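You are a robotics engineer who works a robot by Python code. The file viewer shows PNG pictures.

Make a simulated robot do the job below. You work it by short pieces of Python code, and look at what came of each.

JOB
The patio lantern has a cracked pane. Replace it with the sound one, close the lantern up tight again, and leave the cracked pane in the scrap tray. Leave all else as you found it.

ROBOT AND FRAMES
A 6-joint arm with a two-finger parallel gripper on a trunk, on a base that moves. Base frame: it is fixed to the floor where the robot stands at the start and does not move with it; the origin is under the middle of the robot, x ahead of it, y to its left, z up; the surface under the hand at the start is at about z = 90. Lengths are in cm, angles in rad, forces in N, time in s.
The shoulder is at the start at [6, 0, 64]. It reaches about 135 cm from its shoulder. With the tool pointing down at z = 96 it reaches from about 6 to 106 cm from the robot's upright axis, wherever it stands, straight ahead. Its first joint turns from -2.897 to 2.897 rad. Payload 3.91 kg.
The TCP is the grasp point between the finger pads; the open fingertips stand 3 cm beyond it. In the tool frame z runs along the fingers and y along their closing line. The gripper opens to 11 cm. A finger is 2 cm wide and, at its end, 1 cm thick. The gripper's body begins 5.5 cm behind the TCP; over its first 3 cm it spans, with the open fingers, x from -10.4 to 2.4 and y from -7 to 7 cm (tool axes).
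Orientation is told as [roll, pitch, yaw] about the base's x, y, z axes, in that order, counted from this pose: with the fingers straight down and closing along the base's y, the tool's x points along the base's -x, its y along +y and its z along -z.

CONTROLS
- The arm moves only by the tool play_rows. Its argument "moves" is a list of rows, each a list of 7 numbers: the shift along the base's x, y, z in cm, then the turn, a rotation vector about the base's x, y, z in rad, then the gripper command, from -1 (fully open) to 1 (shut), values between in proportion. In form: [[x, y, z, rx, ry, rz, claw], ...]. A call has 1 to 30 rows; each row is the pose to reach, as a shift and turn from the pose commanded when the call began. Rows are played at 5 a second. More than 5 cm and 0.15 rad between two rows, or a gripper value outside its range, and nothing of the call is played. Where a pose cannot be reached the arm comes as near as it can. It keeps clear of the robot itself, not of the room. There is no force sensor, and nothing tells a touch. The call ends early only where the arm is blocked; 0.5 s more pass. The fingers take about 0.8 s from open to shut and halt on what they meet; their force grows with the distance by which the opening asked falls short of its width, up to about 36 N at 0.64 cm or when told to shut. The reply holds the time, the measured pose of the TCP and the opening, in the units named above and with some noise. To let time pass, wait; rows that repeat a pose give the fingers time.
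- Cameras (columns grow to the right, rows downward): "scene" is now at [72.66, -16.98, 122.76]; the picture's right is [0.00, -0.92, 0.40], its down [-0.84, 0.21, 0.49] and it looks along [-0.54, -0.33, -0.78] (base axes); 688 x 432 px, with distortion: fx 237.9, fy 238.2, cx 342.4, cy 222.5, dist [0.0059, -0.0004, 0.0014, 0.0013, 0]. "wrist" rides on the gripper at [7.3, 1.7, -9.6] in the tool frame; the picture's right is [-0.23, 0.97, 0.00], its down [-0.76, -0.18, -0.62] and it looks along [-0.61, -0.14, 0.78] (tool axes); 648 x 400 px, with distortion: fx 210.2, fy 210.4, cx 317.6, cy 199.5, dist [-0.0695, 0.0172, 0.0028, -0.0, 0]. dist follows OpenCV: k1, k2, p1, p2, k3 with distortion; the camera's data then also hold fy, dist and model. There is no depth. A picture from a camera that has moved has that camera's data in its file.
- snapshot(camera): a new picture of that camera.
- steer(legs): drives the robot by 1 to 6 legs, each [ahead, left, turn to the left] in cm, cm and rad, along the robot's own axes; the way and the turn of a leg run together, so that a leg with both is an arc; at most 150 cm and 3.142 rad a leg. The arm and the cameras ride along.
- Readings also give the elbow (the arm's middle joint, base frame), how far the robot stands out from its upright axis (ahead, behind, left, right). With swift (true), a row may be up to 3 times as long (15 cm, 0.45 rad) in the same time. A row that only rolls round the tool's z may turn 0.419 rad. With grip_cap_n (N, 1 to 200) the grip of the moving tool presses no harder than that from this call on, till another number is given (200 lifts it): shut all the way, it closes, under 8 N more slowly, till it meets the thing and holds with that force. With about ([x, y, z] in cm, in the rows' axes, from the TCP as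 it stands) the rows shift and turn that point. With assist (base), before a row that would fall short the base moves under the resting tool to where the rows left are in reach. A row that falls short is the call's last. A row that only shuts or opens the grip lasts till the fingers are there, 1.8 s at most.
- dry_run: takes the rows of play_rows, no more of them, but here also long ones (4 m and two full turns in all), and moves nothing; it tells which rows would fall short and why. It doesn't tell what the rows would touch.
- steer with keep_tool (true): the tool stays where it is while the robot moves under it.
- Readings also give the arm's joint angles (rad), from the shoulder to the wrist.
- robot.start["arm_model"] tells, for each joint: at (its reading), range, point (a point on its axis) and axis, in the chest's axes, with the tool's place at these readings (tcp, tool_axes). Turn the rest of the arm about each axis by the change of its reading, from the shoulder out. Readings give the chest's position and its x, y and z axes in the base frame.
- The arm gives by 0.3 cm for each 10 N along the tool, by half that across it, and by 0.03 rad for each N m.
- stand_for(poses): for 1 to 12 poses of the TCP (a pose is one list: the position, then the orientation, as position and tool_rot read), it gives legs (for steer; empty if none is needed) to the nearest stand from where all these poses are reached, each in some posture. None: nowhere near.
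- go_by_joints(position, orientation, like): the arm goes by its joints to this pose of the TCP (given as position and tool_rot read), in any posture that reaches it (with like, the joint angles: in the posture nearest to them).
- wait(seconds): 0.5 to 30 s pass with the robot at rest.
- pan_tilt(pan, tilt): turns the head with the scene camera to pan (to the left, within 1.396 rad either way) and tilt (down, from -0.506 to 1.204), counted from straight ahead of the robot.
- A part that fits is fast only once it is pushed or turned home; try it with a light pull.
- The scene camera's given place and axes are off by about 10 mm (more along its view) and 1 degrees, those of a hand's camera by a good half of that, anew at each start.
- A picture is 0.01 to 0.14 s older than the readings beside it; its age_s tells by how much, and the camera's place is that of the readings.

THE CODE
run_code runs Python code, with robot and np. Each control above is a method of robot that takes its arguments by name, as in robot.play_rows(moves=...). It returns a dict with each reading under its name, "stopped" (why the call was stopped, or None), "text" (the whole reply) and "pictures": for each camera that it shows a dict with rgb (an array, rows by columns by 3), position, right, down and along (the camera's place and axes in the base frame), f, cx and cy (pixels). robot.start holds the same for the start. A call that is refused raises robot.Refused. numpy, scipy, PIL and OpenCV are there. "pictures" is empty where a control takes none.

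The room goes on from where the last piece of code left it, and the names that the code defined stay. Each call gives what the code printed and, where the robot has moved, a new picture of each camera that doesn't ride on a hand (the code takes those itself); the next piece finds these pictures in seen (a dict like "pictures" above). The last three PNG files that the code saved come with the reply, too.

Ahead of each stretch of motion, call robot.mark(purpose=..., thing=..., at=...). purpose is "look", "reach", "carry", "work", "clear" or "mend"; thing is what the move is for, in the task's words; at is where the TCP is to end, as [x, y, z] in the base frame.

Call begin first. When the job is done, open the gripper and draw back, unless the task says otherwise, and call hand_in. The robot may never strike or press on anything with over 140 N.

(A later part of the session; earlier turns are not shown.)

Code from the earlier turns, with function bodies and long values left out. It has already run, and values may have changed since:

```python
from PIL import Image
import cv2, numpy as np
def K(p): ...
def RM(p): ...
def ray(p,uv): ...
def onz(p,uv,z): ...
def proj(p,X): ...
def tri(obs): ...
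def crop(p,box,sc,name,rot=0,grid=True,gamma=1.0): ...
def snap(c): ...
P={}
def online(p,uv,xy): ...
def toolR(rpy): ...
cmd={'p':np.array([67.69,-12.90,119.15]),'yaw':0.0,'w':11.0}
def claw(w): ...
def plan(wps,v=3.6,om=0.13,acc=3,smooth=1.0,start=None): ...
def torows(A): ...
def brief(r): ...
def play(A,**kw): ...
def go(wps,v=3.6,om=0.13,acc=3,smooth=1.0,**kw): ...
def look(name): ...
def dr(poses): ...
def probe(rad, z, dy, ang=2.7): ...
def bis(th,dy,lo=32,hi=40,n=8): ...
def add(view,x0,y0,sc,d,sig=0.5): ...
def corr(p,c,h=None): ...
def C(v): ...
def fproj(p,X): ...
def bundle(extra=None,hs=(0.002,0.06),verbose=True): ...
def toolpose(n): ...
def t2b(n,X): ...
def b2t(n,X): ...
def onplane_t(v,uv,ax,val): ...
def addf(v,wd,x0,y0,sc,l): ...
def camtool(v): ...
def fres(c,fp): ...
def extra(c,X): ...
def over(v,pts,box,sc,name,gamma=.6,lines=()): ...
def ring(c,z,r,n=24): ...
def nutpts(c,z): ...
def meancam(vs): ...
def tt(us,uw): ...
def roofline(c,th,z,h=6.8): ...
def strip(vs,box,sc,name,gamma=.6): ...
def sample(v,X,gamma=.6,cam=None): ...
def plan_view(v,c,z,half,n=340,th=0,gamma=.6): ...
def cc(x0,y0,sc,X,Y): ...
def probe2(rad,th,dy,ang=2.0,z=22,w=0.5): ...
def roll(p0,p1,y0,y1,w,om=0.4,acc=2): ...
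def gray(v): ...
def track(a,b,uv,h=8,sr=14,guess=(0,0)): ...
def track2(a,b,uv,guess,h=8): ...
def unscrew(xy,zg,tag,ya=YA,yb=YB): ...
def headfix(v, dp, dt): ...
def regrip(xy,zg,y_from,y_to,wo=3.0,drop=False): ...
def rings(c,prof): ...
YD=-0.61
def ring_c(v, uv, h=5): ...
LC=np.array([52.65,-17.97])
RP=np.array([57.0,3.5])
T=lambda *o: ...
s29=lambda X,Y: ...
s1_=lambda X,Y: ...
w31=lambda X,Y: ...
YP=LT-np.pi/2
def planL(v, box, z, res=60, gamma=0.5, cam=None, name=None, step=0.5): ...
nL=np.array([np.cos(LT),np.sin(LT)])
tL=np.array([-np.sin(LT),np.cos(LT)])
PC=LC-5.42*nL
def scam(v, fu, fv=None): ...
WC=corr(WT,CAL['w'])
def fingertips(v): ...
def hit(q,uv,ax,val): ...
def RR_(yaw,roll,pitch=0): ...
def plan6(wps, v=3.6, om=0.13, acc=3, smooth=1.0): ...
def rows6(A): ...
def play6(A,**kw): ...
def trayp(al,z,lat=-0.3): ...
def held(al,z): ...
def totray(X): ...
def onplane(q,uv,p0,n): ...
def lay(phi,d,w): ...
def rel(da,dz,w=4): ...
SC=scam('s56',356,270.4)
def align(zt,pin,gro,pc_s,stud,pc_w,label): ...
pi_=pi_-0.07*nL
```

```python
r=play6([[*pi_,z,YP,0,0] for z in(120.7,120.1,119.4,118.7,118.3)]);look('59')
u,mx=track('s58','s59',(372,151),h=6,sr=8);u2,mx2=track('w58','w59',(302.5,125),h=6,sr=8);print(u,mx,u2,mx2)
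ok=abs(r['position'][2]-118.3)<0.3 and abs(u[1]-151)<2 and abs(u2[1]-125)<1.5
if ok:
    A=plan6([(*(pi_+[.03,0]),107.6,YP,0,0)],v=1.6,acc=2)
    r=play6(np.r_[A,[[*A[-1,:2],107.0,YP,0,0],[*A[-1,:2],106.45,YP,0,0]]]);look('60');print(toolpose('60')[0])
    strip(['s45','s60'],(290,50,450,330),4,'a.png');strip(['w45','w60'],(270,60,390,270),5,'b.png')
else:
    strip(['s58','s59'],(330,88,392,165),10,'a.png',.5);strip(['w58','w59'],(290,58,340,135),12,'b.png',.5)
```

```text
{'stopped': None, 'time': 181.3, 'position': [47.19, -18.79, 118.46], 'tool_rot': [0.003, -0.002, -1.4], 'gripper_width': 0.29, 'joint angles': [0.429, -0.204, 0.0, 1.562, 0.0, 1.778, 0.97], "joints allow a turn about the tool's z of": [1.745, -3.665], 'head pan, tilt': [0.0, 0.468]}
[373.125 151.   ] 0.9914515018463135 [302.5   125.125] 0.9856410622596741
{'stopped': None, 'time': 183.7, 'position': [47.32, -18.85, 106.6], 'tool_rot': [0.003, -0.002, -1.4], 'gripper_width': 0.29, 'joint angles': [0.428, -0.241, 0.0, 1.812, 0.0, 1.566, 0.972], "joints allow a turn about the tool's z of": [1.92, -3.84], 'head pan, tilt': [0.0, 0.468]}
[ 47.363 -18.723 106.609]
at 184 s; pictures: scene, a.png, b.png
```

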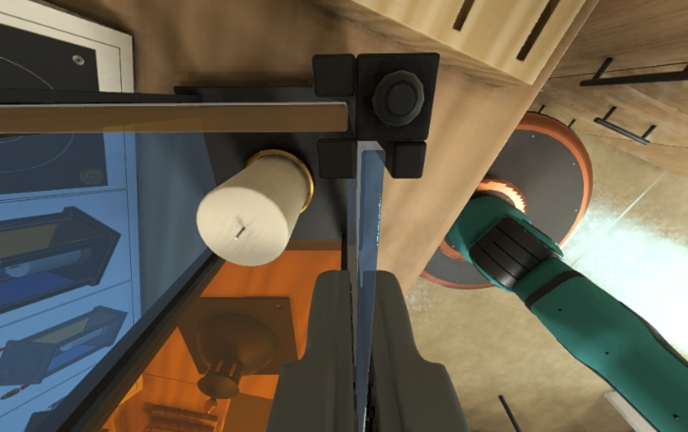

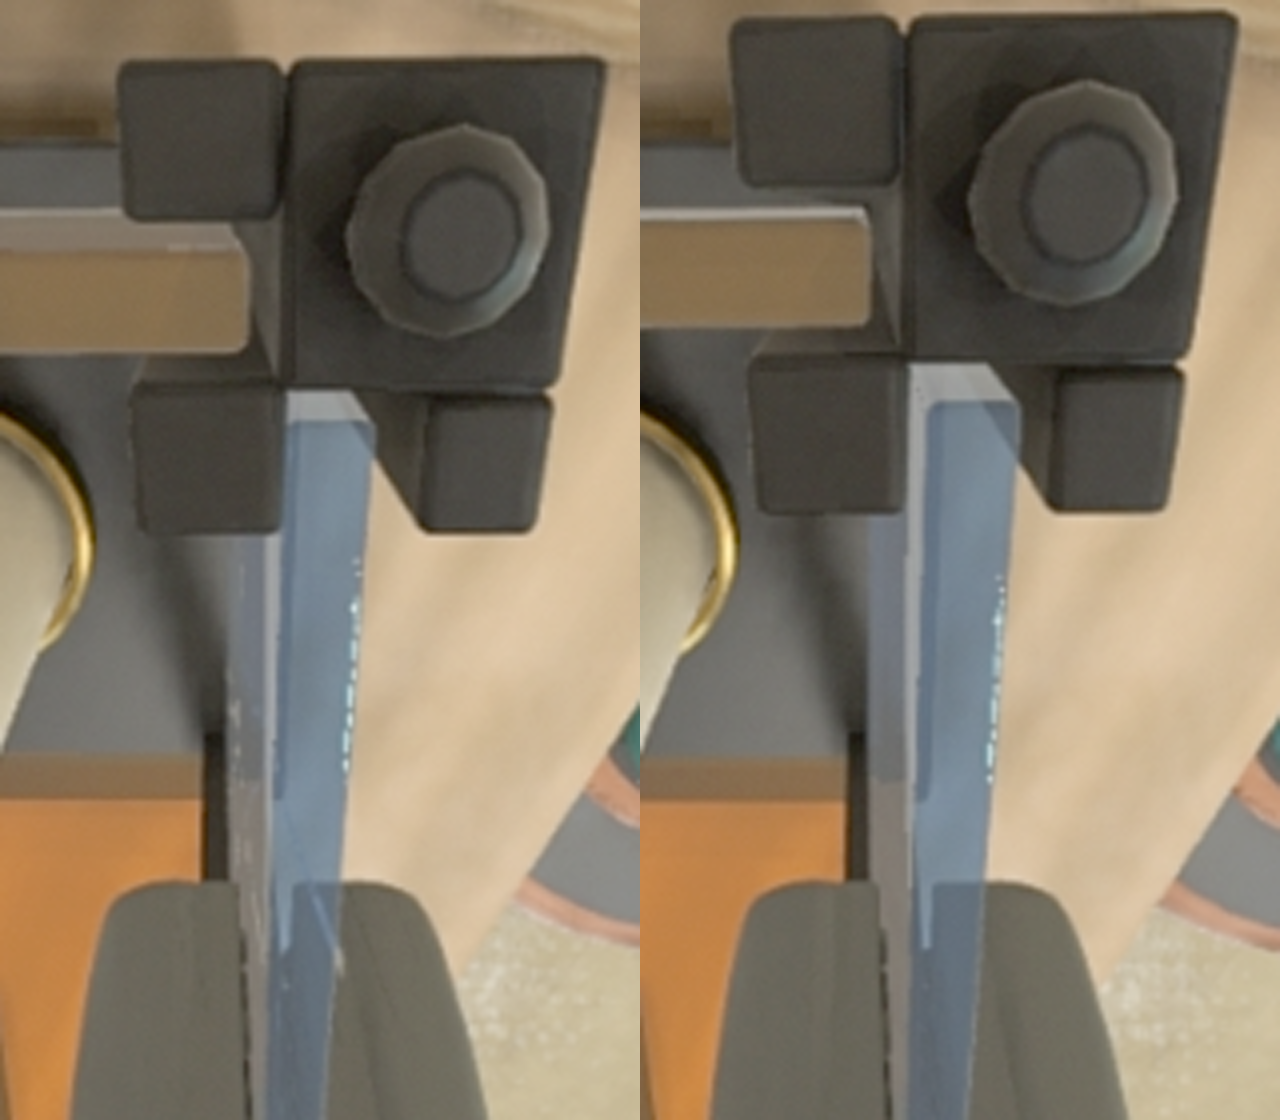

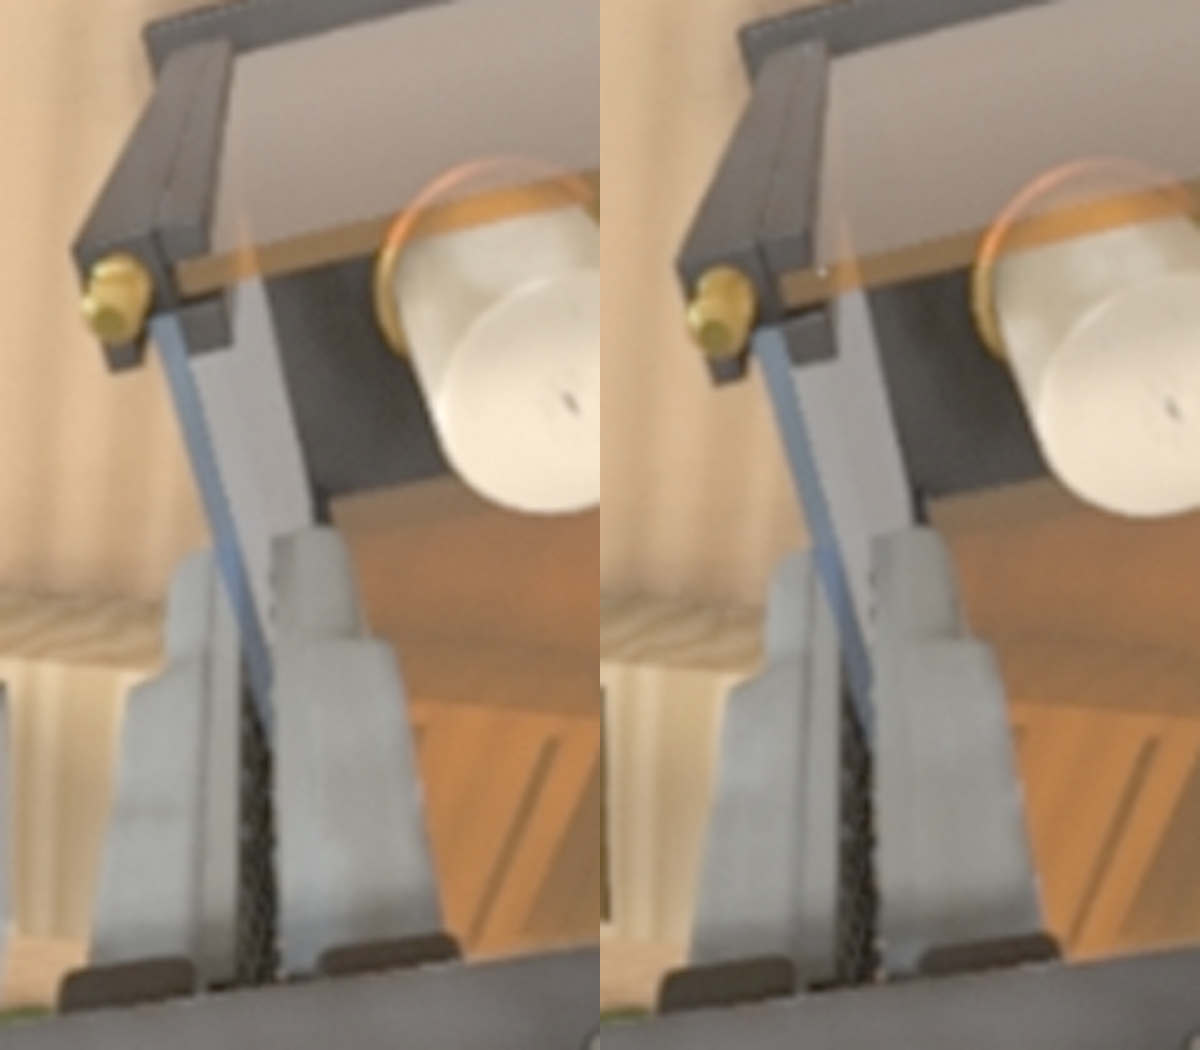

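```python
p=cmd['p'].copy()
r=play6([[*p[:2],106.25,YP,0,0],[*p[:2],106.2,YP,0,0]]);look('61');print(toolpose('61')[0])
robot.mark(purpose='clear',thing='sound pane',at=[*p[:2],112.5])
r=play6([[*p[:2],106.5,YP,2.0,0]]+[[*p[:2],z,YP,2.4,0] for z in(107.5,109.5,111.6,113)],grip_cap_n=200);look('62');print(toolpose('62')[0])
strip(['s60','s61'],(290,40,450,330),4,'a.png')
Image.fromarray(np.vstack([planL(v,(-6.8,-4.2,-7,7),106.6,100) for v in('s43','s62','w43','w62')])).save('b.png')
```

```text
{'stopped': None, 'time': 184.2, 'position': [47.3, -18.85, 106.58], 'tool_rot': [0.003, 0.0, -1.4], 'gripper_width': 0.29, 'joint angles': [0.428, -0.241, 0.0, 1.812, 0.002, 1.566, 0.972], "joints allow a turn about the tool's z of": [1.92, -3.84], 'head pan, tilt': [0.0, 0.468]}
[ 47.345 -18.729 106.587]
{'stopped': None, 'time': 185.7, 'position': [47.33, -18.84, 113.23], 'tool_rot': [0.006, 0.001, -1.399], 'gripper_width': 2.39, 'joint angles': [0.431, -0.223, 0.0, 1.677, 0.003, 1.684, 0.969], "joints allow a turn about the tool's z of": [1.92, -3.84], 'head pan, tilt': [0.0, 0.468]}
[ 47.383 -18.817 113.197]
at 186 s; pictures: scene, a.png, b.png
```

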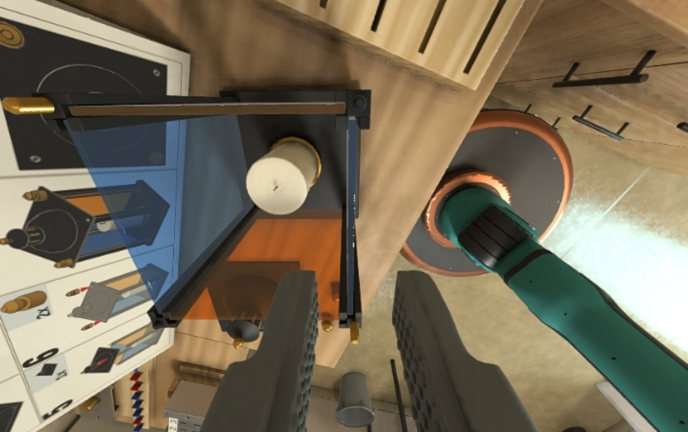

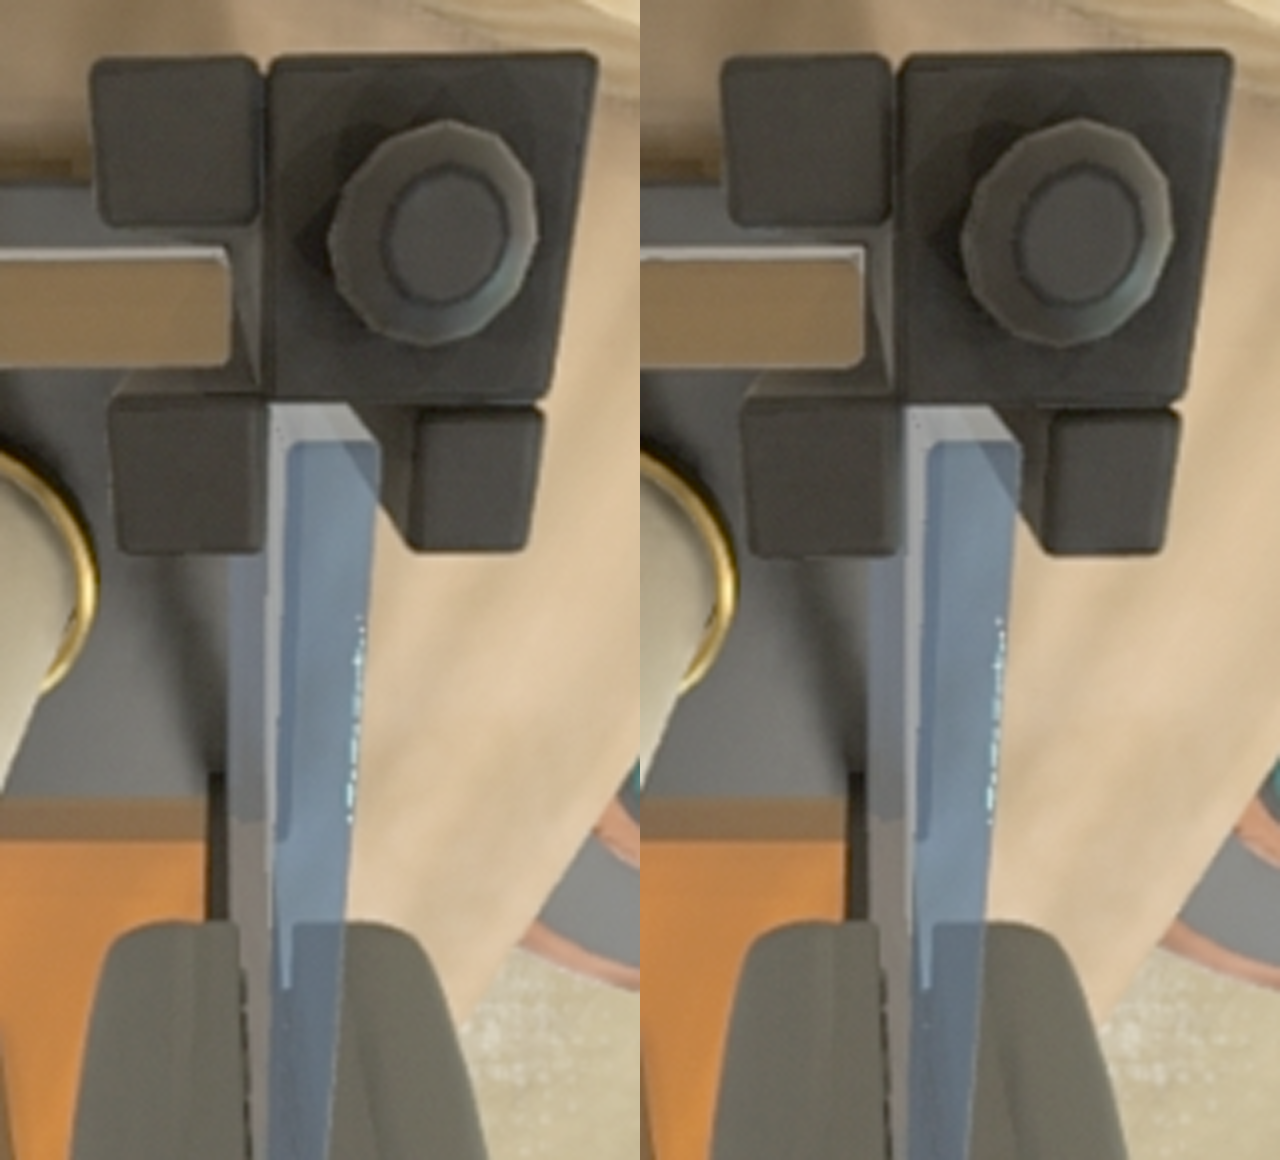

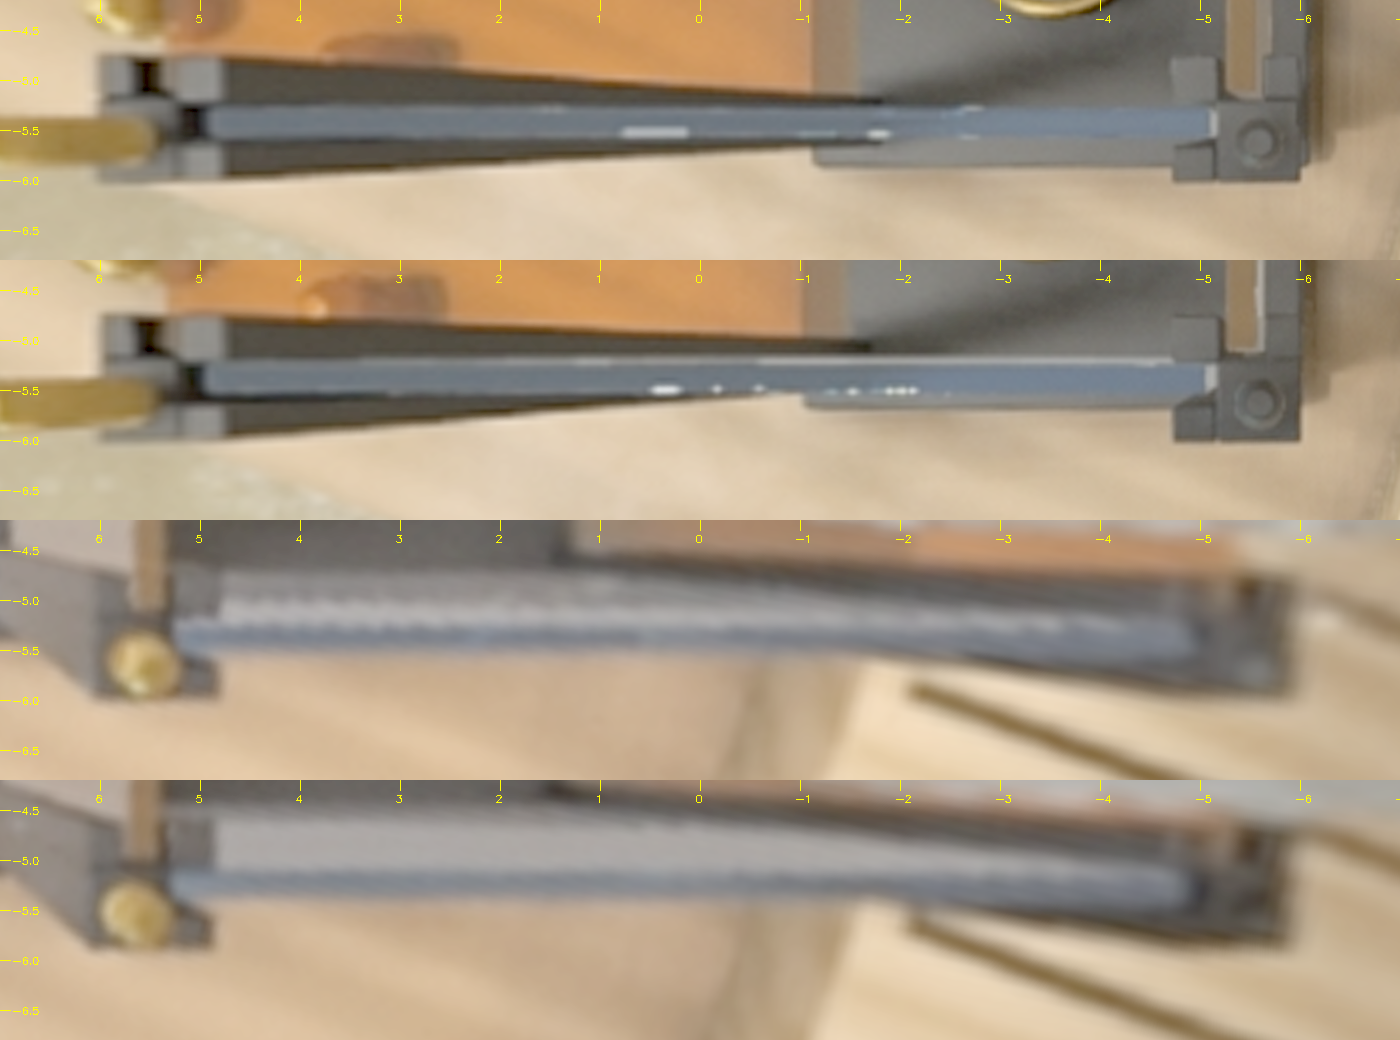

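```python
robot.mark(purpose='reach',thing='lantern roof',at=[*RP,96.8])
r=go([(50,-9,114.5,-1.15,4),(55.5,1,110,-0.75,6),(*RP,101.7,YD,6.2)]);look('63');print(toolpose('63')[0])
crop(P['s63'],(100,0,620,400),2,'a.png',gamma=.7);crop(P['w63'],(200,0,460,240),4,'b.png',gamma=.7)
```

```text
{'stopped': None, 'time': 188.6, 'position': [56.76, 3.59, 101.78], 'tool_rot': [-0.003, 0.0, -0.606], 'gripper_width': 6.16, 'joint angles': [-0.072, -0.148, 0.0, 1.819, -0.002, 1.473, 0.677], "joints allow a turn about the tool's z of": [2.269, -3.665], 'head pan, tilt': [0.0, 0.468]}
[ 56.933   3.609 101.79 ]
at 189 s; pictures: scene, a.png, b.png
```

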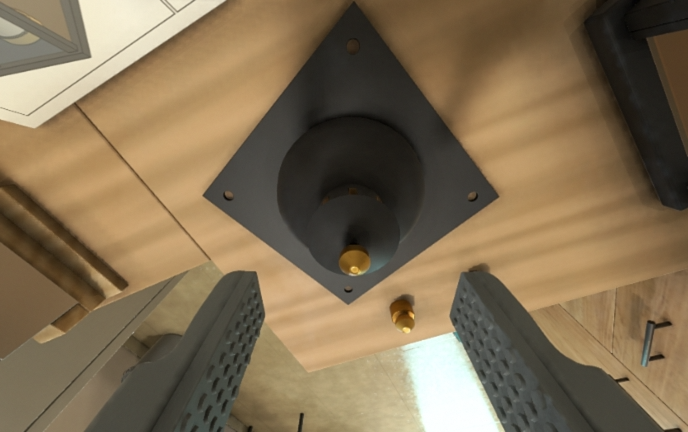

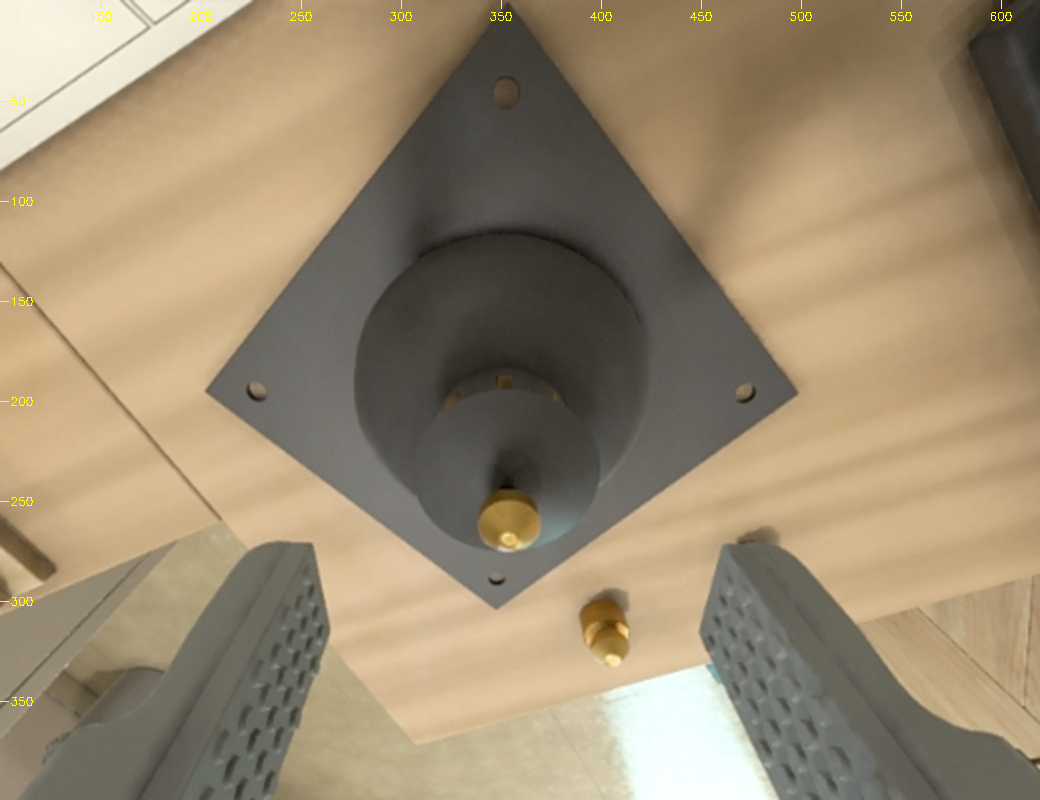

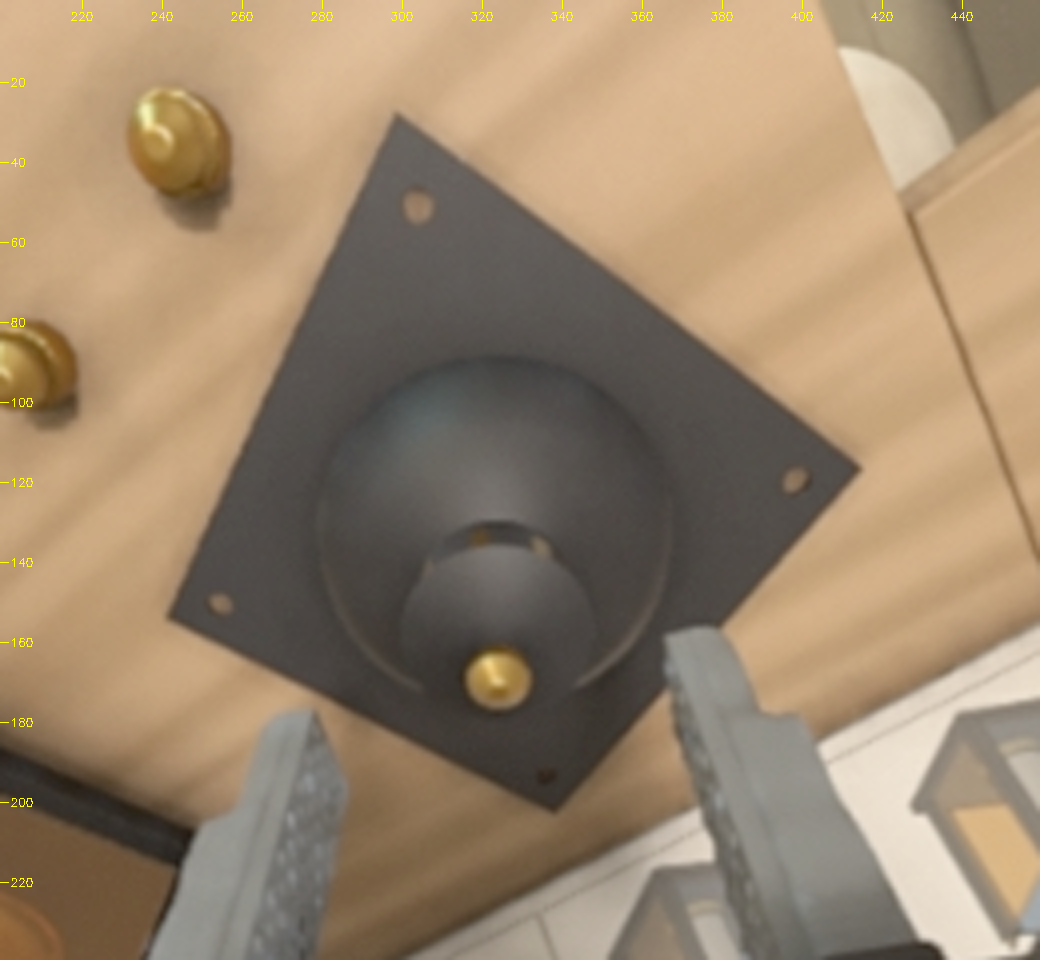

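```python
pr2=RP+[0.05,-0.03]
A=plan([(*pr2,96.62,YD-.005,5.2)],v=2,acc=2)
r=play(np.r_[A,[[*pr2,96.62,YD-.005,0],[*pr2,96.62,YD-.005,0]]]);look('64')
assert 3.9<r['gripper_width']<4.3
robot.mark(purpose='carry',thing='lantern roof',at=[*LC,113.5])
pl=np.array([52.81,-17.91])
r=go([(*pr2,110,YD,0),(56.4,1.0,116.5,YD,0),(54,-11,118,YD,0),(*pl,117.3,YD,0),(*pl,115.6,YD,0)],v=3.2);look('65');print(toolpose('65')[0])
strip(['w40','w65'],(280,36,316,72),16,'a.png',.5);strip(['s40','s65'],(335,0,383,40),14,'b.png',.5)
crop(P['w65'],(190,0,470,250),4,'c.png',gamma=.6)
```

```text
{'stopped': None, 'time': 190.5, 'position': [56.87, 3.5, 96.71], 'tool_rot': [0.002, 0.001, -0.611], 'gripper_width': 4.1, 'joint angles': [-0.068, -0.145, 0.0, 1.908, 0.002, 1.375, 0.681], "joints allow a turn about the tool's z of": [2.269, -3.665], 'head pan, tilt': [0.0, 0.468]}
{'stopped': None, 'time': 194.0, 'position': [52.59, -17.91, 115.64], 'tool_rot': [0.002, 0.002, -0.611], 'gripper_width': 4.1, 'joint angles': [0.368, -0.141, 0.0, 1.559, 0.002, 1.723, 0.244], "joints allow a turn about the tool's z of": [2.618, -3.142], 'head pan, tilt': [0.0, 0.468]}
[ 52.622 -17.976 115.588]
at 194 s; pictures: scene, a.png, b.png, c.png
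```

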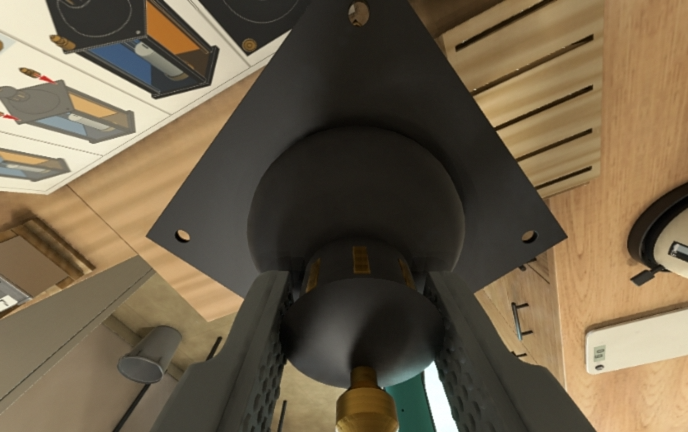

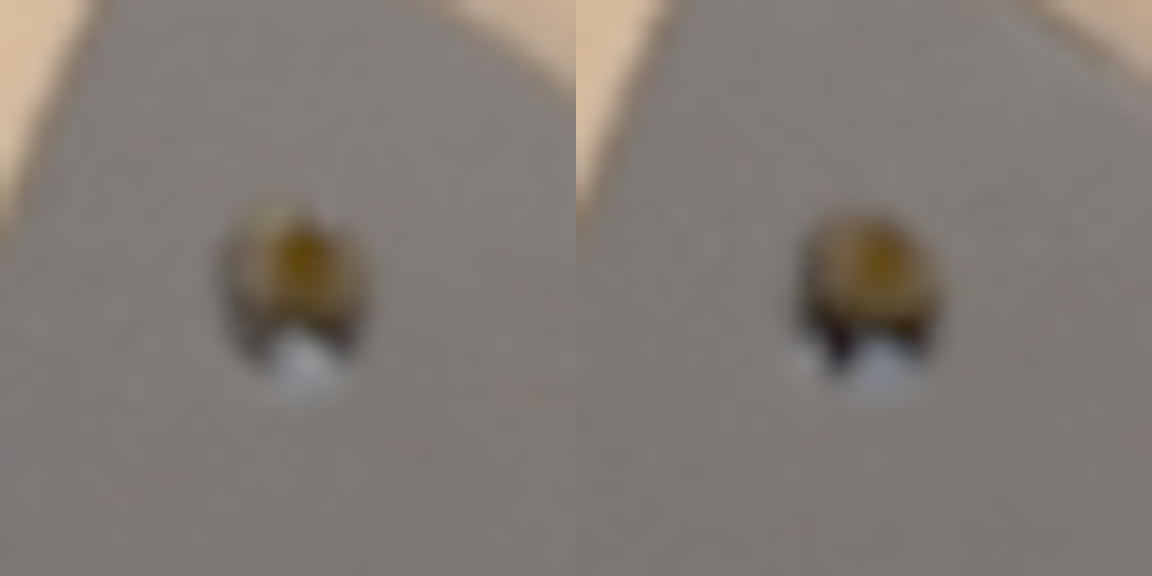

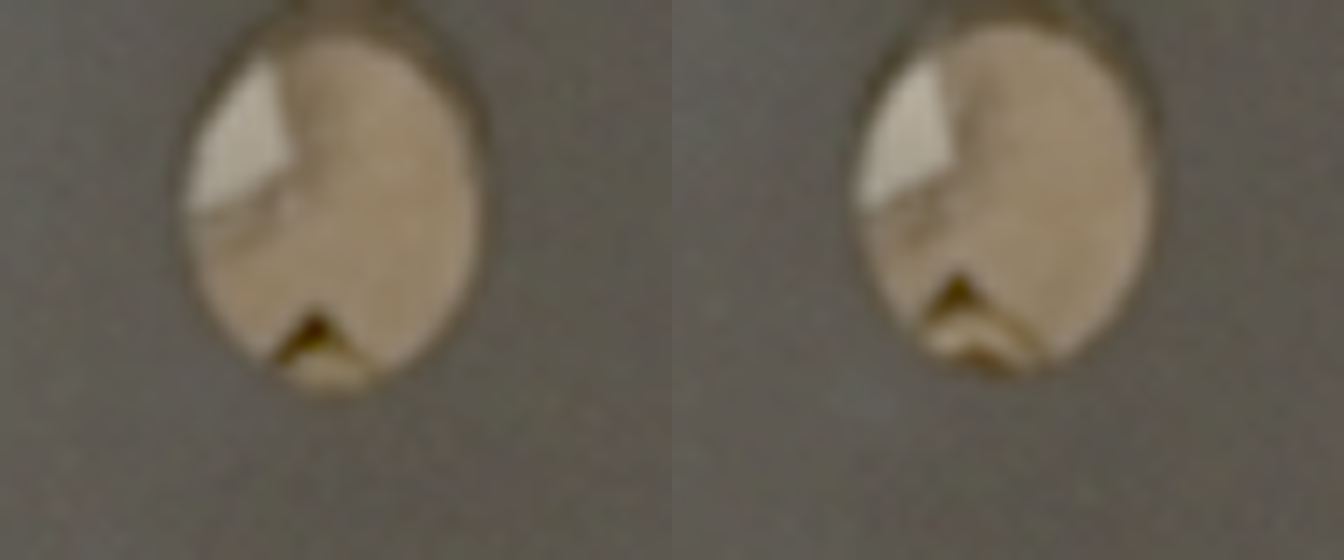

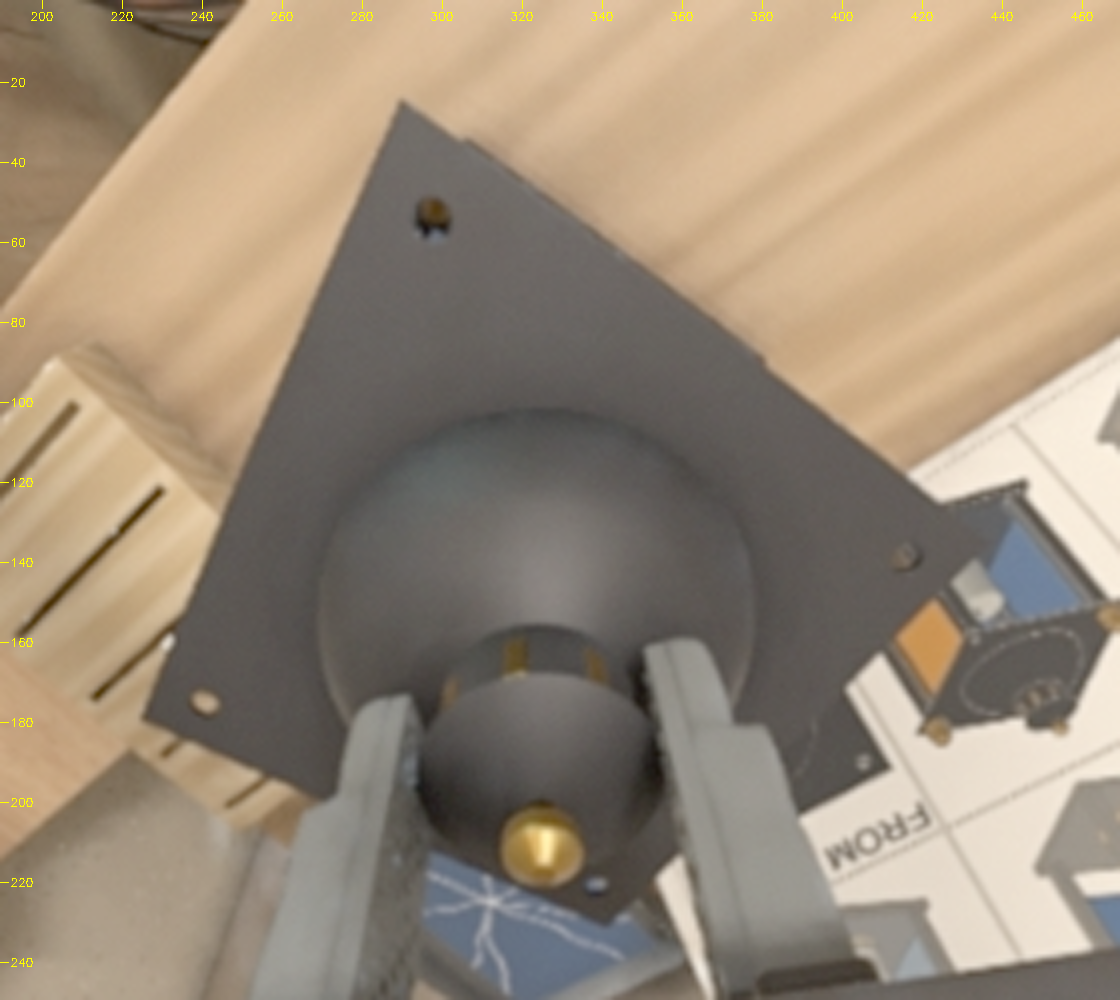

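```python
SC=scam('s65',358.5,270.6)
zp=113.5-106.75 # roof mid-plane below the TCP
h=hit(SC,cc(335,0,14,1003-672,200),2,zp);cn=hit(SC,cc(335,0,14,960-672,272),2,115.6-106.6)
print('hole',h,'post corner',cn,'stud from corner',cn+[.56,0,0])
h2=hit(WC,cc(280,36,16,870-576,292),2,zp);st=hit(WC,cc(280,36,16,876-576,262),2,115.6-107.9);print(h2,st)
ex=np.array([-np.cos(YD),-np.sin(YD)]);ey=np.array([-np.sin(YD),np.cos(YD)])
robot.mark(purpose='work',thing='seat the lantern roof on its studs',at=[*LC,113.5])
pl2=pl+0.14*ex+0.03*ey
r=play([[*pl2,115.3,YD,0],[*pl2,115.0,YD,0]]);look('66');print(toolpose('66')[0])
strip(['w65','w66'],(280,36,316,72),16,'a.png',.5);strip(['s65','s66'],(335,0,383,40),14,'b.png',.5)
```

```text
hole [-8.094  0.033  6.75 ] post corner [-8.495  0.058  9.   ] stud from corner [-7.935  0.058  9.   ]
[ 7.827 -0.     6.75 ] [ 7.903 -0.033  7.7  ]
{'stopped': None, 'time': 194.7, 'position': [52.63, -17.78, 115.1], 'tool_rot': [0.002, 0.002, -0.611], 'gripper_width': 4.1, 'joint angles': [0.367, -0.143, 0.0, 1.569, 0.002, 1.714, 0.244], "joints allow a turn about the tool's z of": [2.618, -3.142], 'head pan, tilt': [0.0, 0.468]}
[ 52.599 -17.703 115.074]
at 195 s; pictures: scene, a.png, b.png
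```

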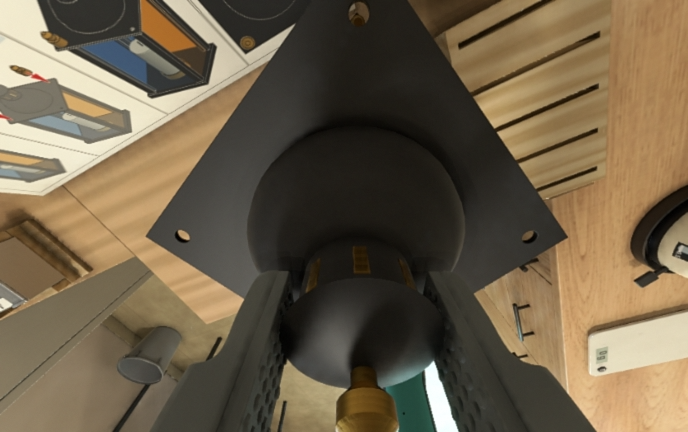

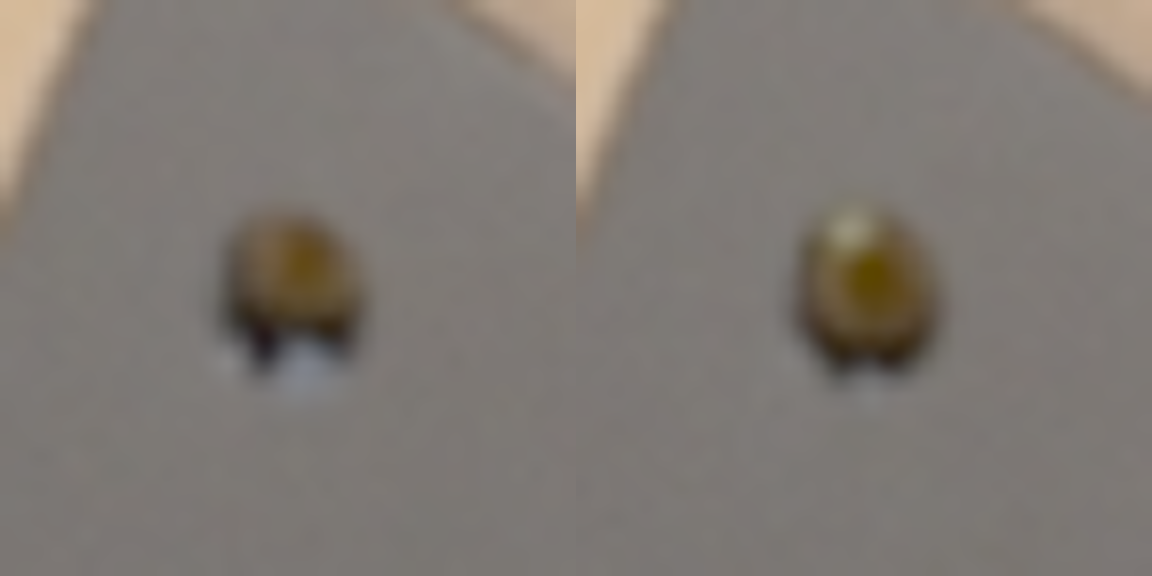

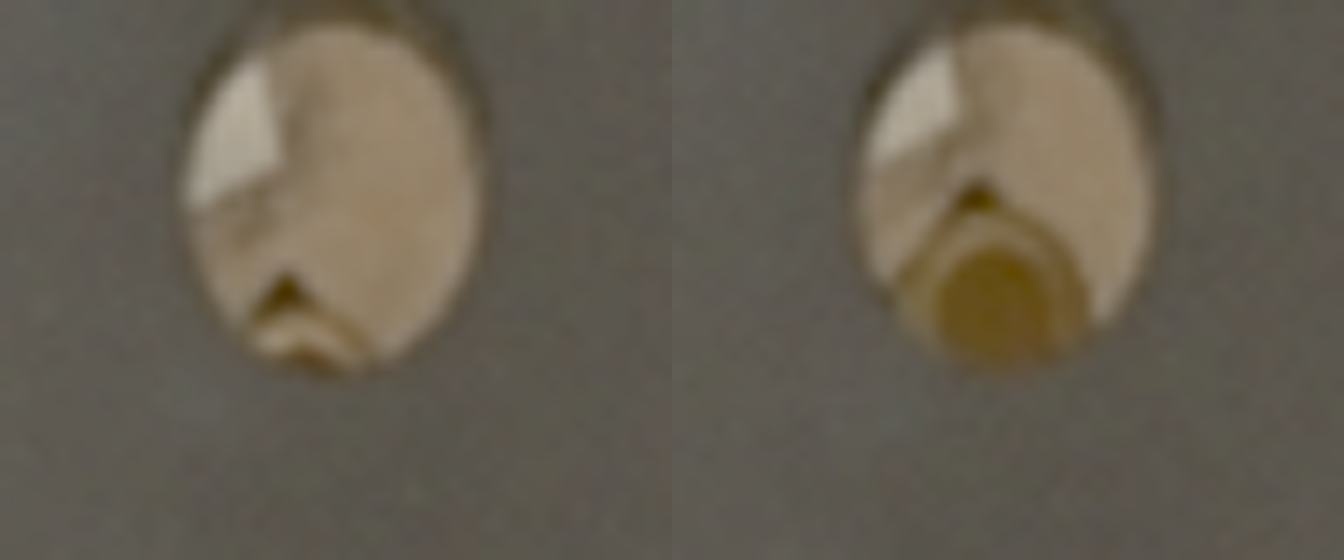

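```python
pt=pl2+0.02*ex
robot.mark(purpose="work",thing="seat the lantern roof on its studs",at=[float(pt[0]),float(pt[1]),113.4])
r=go([[*pt,113.3,YD,0]],v=0.3,acc=2)
look('67')
from PIL import Image
a=np.vstack([np.hstack([P['s39']['rgb'],P['s67']['rgb']]),np.pad(np.hstack([P['w39']['rgb'],P['w67']['rgb']]),((0,0),(0,80),(0,0)))])
Image.fromarray(a.astype(np.uint8)).save('cmp.png')
print(P['s39'].get('r_position'),P['s39'].get('r_tool_rot'),P['s67'].get('r_position'),P['s67'].get('r_tool_rot'))
```

```text
{'stopped': None, 'time': 196.3, 'position': [52.55, -17.82, 113.53], 'tool_rot': [0.002, 0.002, -0.611], 'gripper_width': 4.1, 'joint angles': [0.367, -0.15, 0.0, 1.607, 0.002, 1.684, 0.244], "joints allow a turn about the tool's z of": [2.618, -3.142], 'head pan, tilt': [0.0, 0.468]}
None None None None
at 196 s; pictures: scene, cmp.png
```

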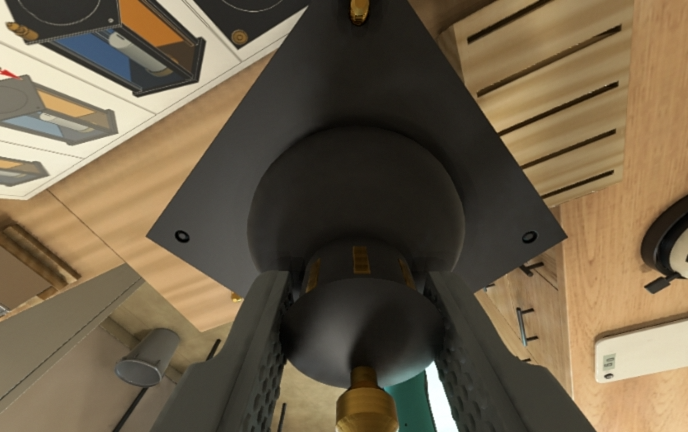

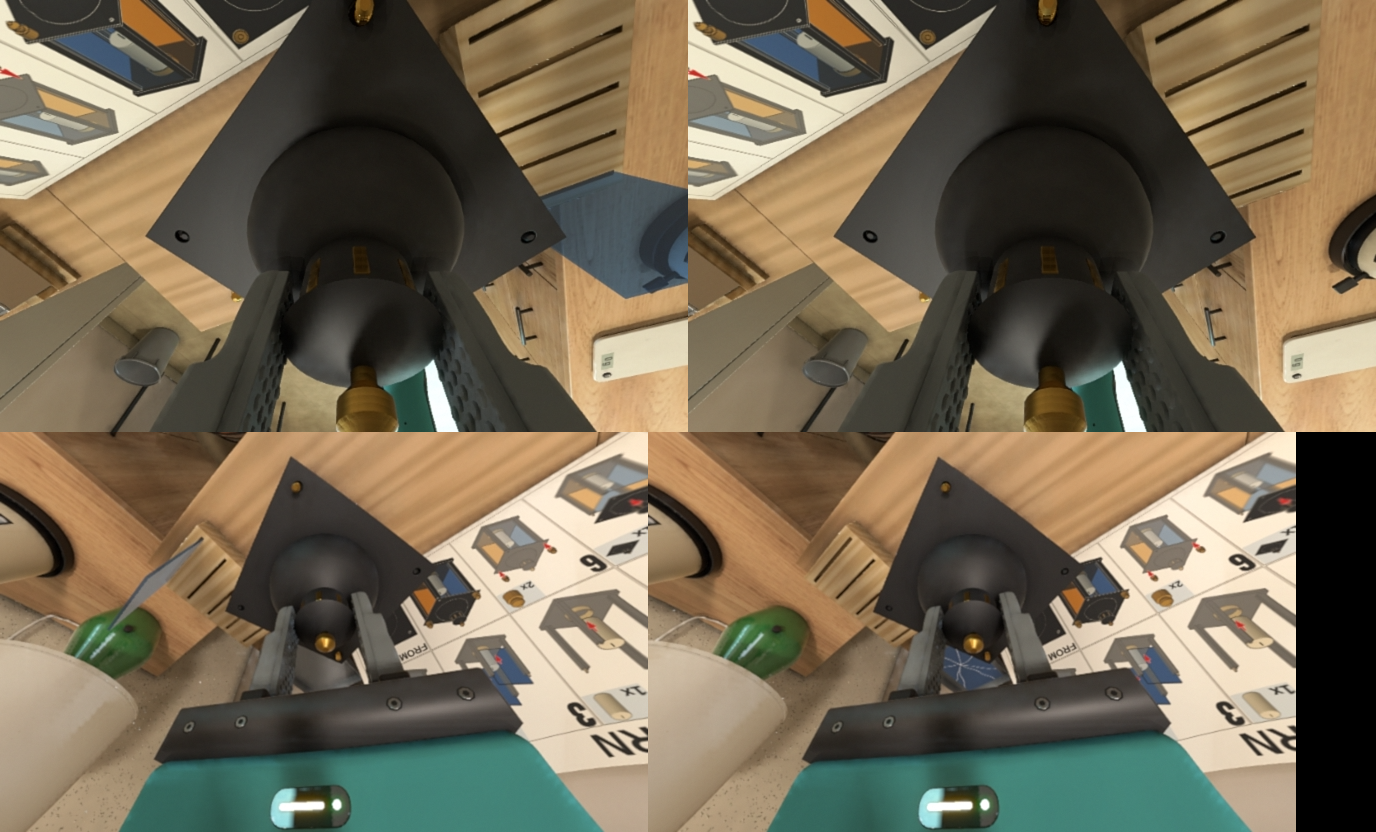

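```python
def multi(items,sc,name,gamma=0.6):
    rows=[]
    for vs,box in items:
        x0,y0,x1,y1=box
        rows.append(np.hstack([np.array(Image.fromarray((255*(P[v]['rgb'][y0:y1,x0:x1]/255.)**gamma).astype(np.uint8)).resize(((x1-x0)*sc,(y1-y0)*sc),Image.BICUBIC)) for v in vs]))
    W=max(r.shape[1] for r in rows)
    Image.fromarray(np.vstack([np.pad(r,((0,0),(0,W-r.shape[1]),(0,0))) for r in rows])).save(name)
multi([(['s39','s67'],(330,0,390,36)),(['s39','s67'],(155,220,215,252)),(['s39','s67'],(500,220,560,252)),(['w39','w67'],(266,38,326,72))],8,'z.png')
```

```text
at 196 s; pictures: z.png
```

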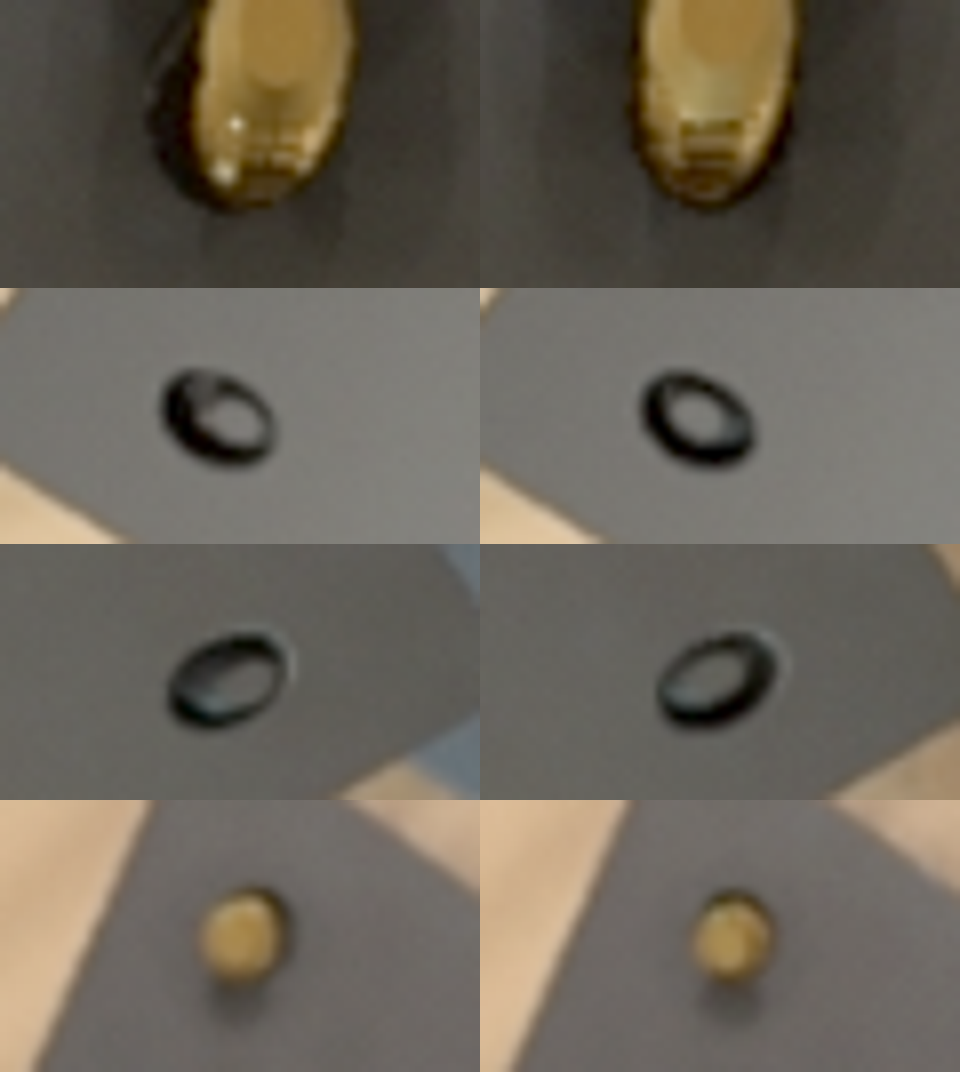

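```python
robot.mark(purpose="clear",thing="lantern roof",at=[float(pt[0]),float(pt[1]),118.3])
YN=0.724
r=play([[*pt,113.3,YD,6.2]])
A=plan([[*pt,118.6,YD,6.2],[49.3,-9.0,117.0,0.1,4.2],[45.85,-0.45,106,0.62,3.5],[45.85,-0.45,97.5,YN,3.4]],v=3.6,om=0.13)
print(len(A)); print(np.round(A,2))
robot.mark(purpose="reach",thing="first roof nut",at=[45.72,-0.42,93.2])
r=play(A)
look('68')
Image.fromarray(P['w68']['rgb']).save('w.png')
```

```text
{'stopped': None, 'time': 197.0, 'position': [52.55, -17.86, 113.4], 'tool_rot': [0.002, 0.002, -0.611], 'gripper_width': 6.18, 'joint angles': [0.367, -0.15, 0.0, 1.607, 0.002, 1.684, 0.246], "joints allow a turn about the tool's z of": [2.618, -3.142], 'head pan, tilt': [0.0, 0.468]}
16
[[ 52.7  -17.79 114.44  -0.61   6.2 ]
 [ 52.7  -17.79 116.72  -0.61   6.2 ]
 [ 52.43 -17.1  118.46  -0.55   6.04]
 [ 51.84 -15.58 118.2   -0.43   5.7 ]
 [ 51.25 -14.05 117.92  -0.31   5.35]
 [ 50.66 -12.52 117.64  -0.18   5.  ]
 [ 50.07 -10.99 117.36  -0.06   4.65]
 [ 49.47  -9.45 117.03   0.06   4.31]
 [ 48.73  -7.58 115.18   0.19   4.08]
 [ 47.91  -5.55 112.56   0.31   3.92]
 [ 47.09  -3.52 109.95   0.43   3.75]
 [ 46.27  -1.49 107.34   0.56   3.59]
 [ 45.85  -0.45 104.34   0.64   3.48]
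 [ 45.85  -0.45 100.92   0.68   3.44]
 [ 45.85  -0.45  98.64   0.71   3.41]
 [ 45.85  -0.45  97.5    0.72   3.4 ]]
{'stopped': None, 'time': 200.6, 'position': [45.77, -0.44, 97.55], 'tool_rot': [0.004, 0.003, 0.725], 'gripper_width': 3.43, 'joint angles': [0.012, -0.335, 0.0, 2.051, 0.002, 1.431, -0.737], "joints allow a turn about the tool's z of": [3.665, -2.269], 'head pan, tilt': [0.0, 0.468]}
at 201 s; pictures: scene, w.png
```

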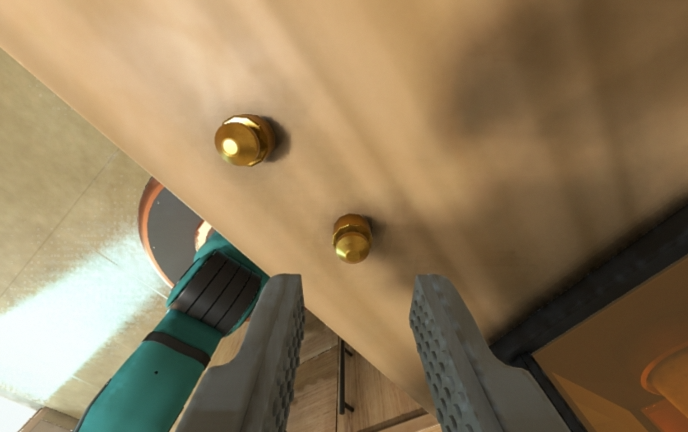

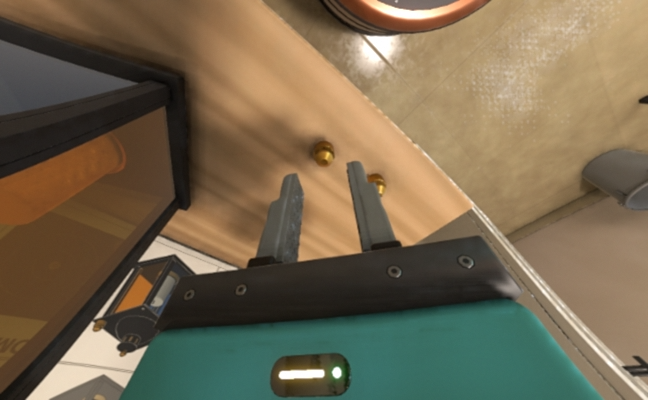

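```python
multi([(['s68'],(322,200,382,275)),(['w68'],(300,135,360,175))],10,'z.png',0.8)
```

```text
at 201 s; pictures: z.png
```

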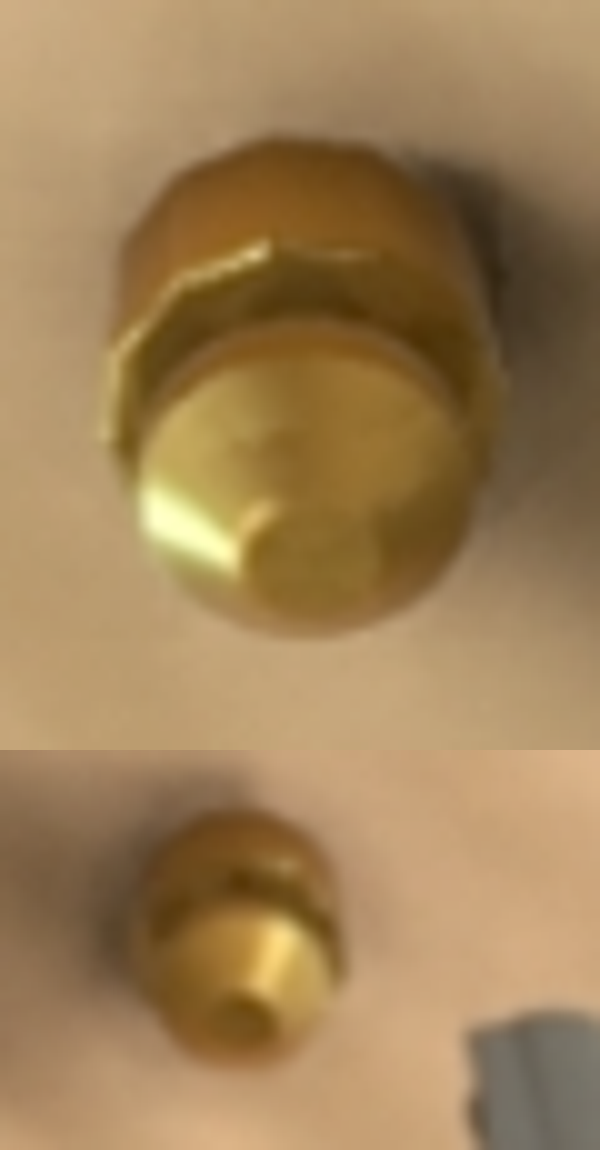

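```python
us=cc(322,200,10,311,552); uw=cc(300,135,10,243,1021-750)
print(us,uw)
X=tt(us,uw);print(X)
print(tt((355,359),(323.5,195)))
X0=X[0] if isinstance(X,tuple) else X
print(t2b('68',X0),toolpose('68')[0])
```

```text
(352.6, 254.7) (323.8, 161.6)
(array([0.072, 0.033, 5.406]), [0.02, 0.02])
(array([0.087, 0.03 , 0.877]), [0.07, 0.07])
[[45.791 -0.427 92.185]] [45.884 -0.408 97.591]
at 201 s; pictures: none, as the robot has not moved
```

```python
A=plan([[45.85,-0.45,93.1,YN,3.0]],v=1.8,acc=2)
r=play(list(A)+[[45.85,-0.45,93.1,YN,0]])
look('69')
multi([(['s69'],(290,255,430,400)),(['w69'],(270,150,380,220))],5,'z.png',0.8)
```

```text
{'stopped': None, 'time': 202.3, 'position': [45.67, -0.43, 93.09], 'tool_rot': [-0.001, -0.004, 0.725], 'gripper_width': 1.77, 'joint angles': [0.01, -0.332, 0.0, 2.129, 0.0, 1.339, -0.735], "joints allow a turn about the tool's z of": [3.665, -2.269], 'head pan, tilt': [0.0, 0.468]}
at 202 s; pictures: scene, z.png
```

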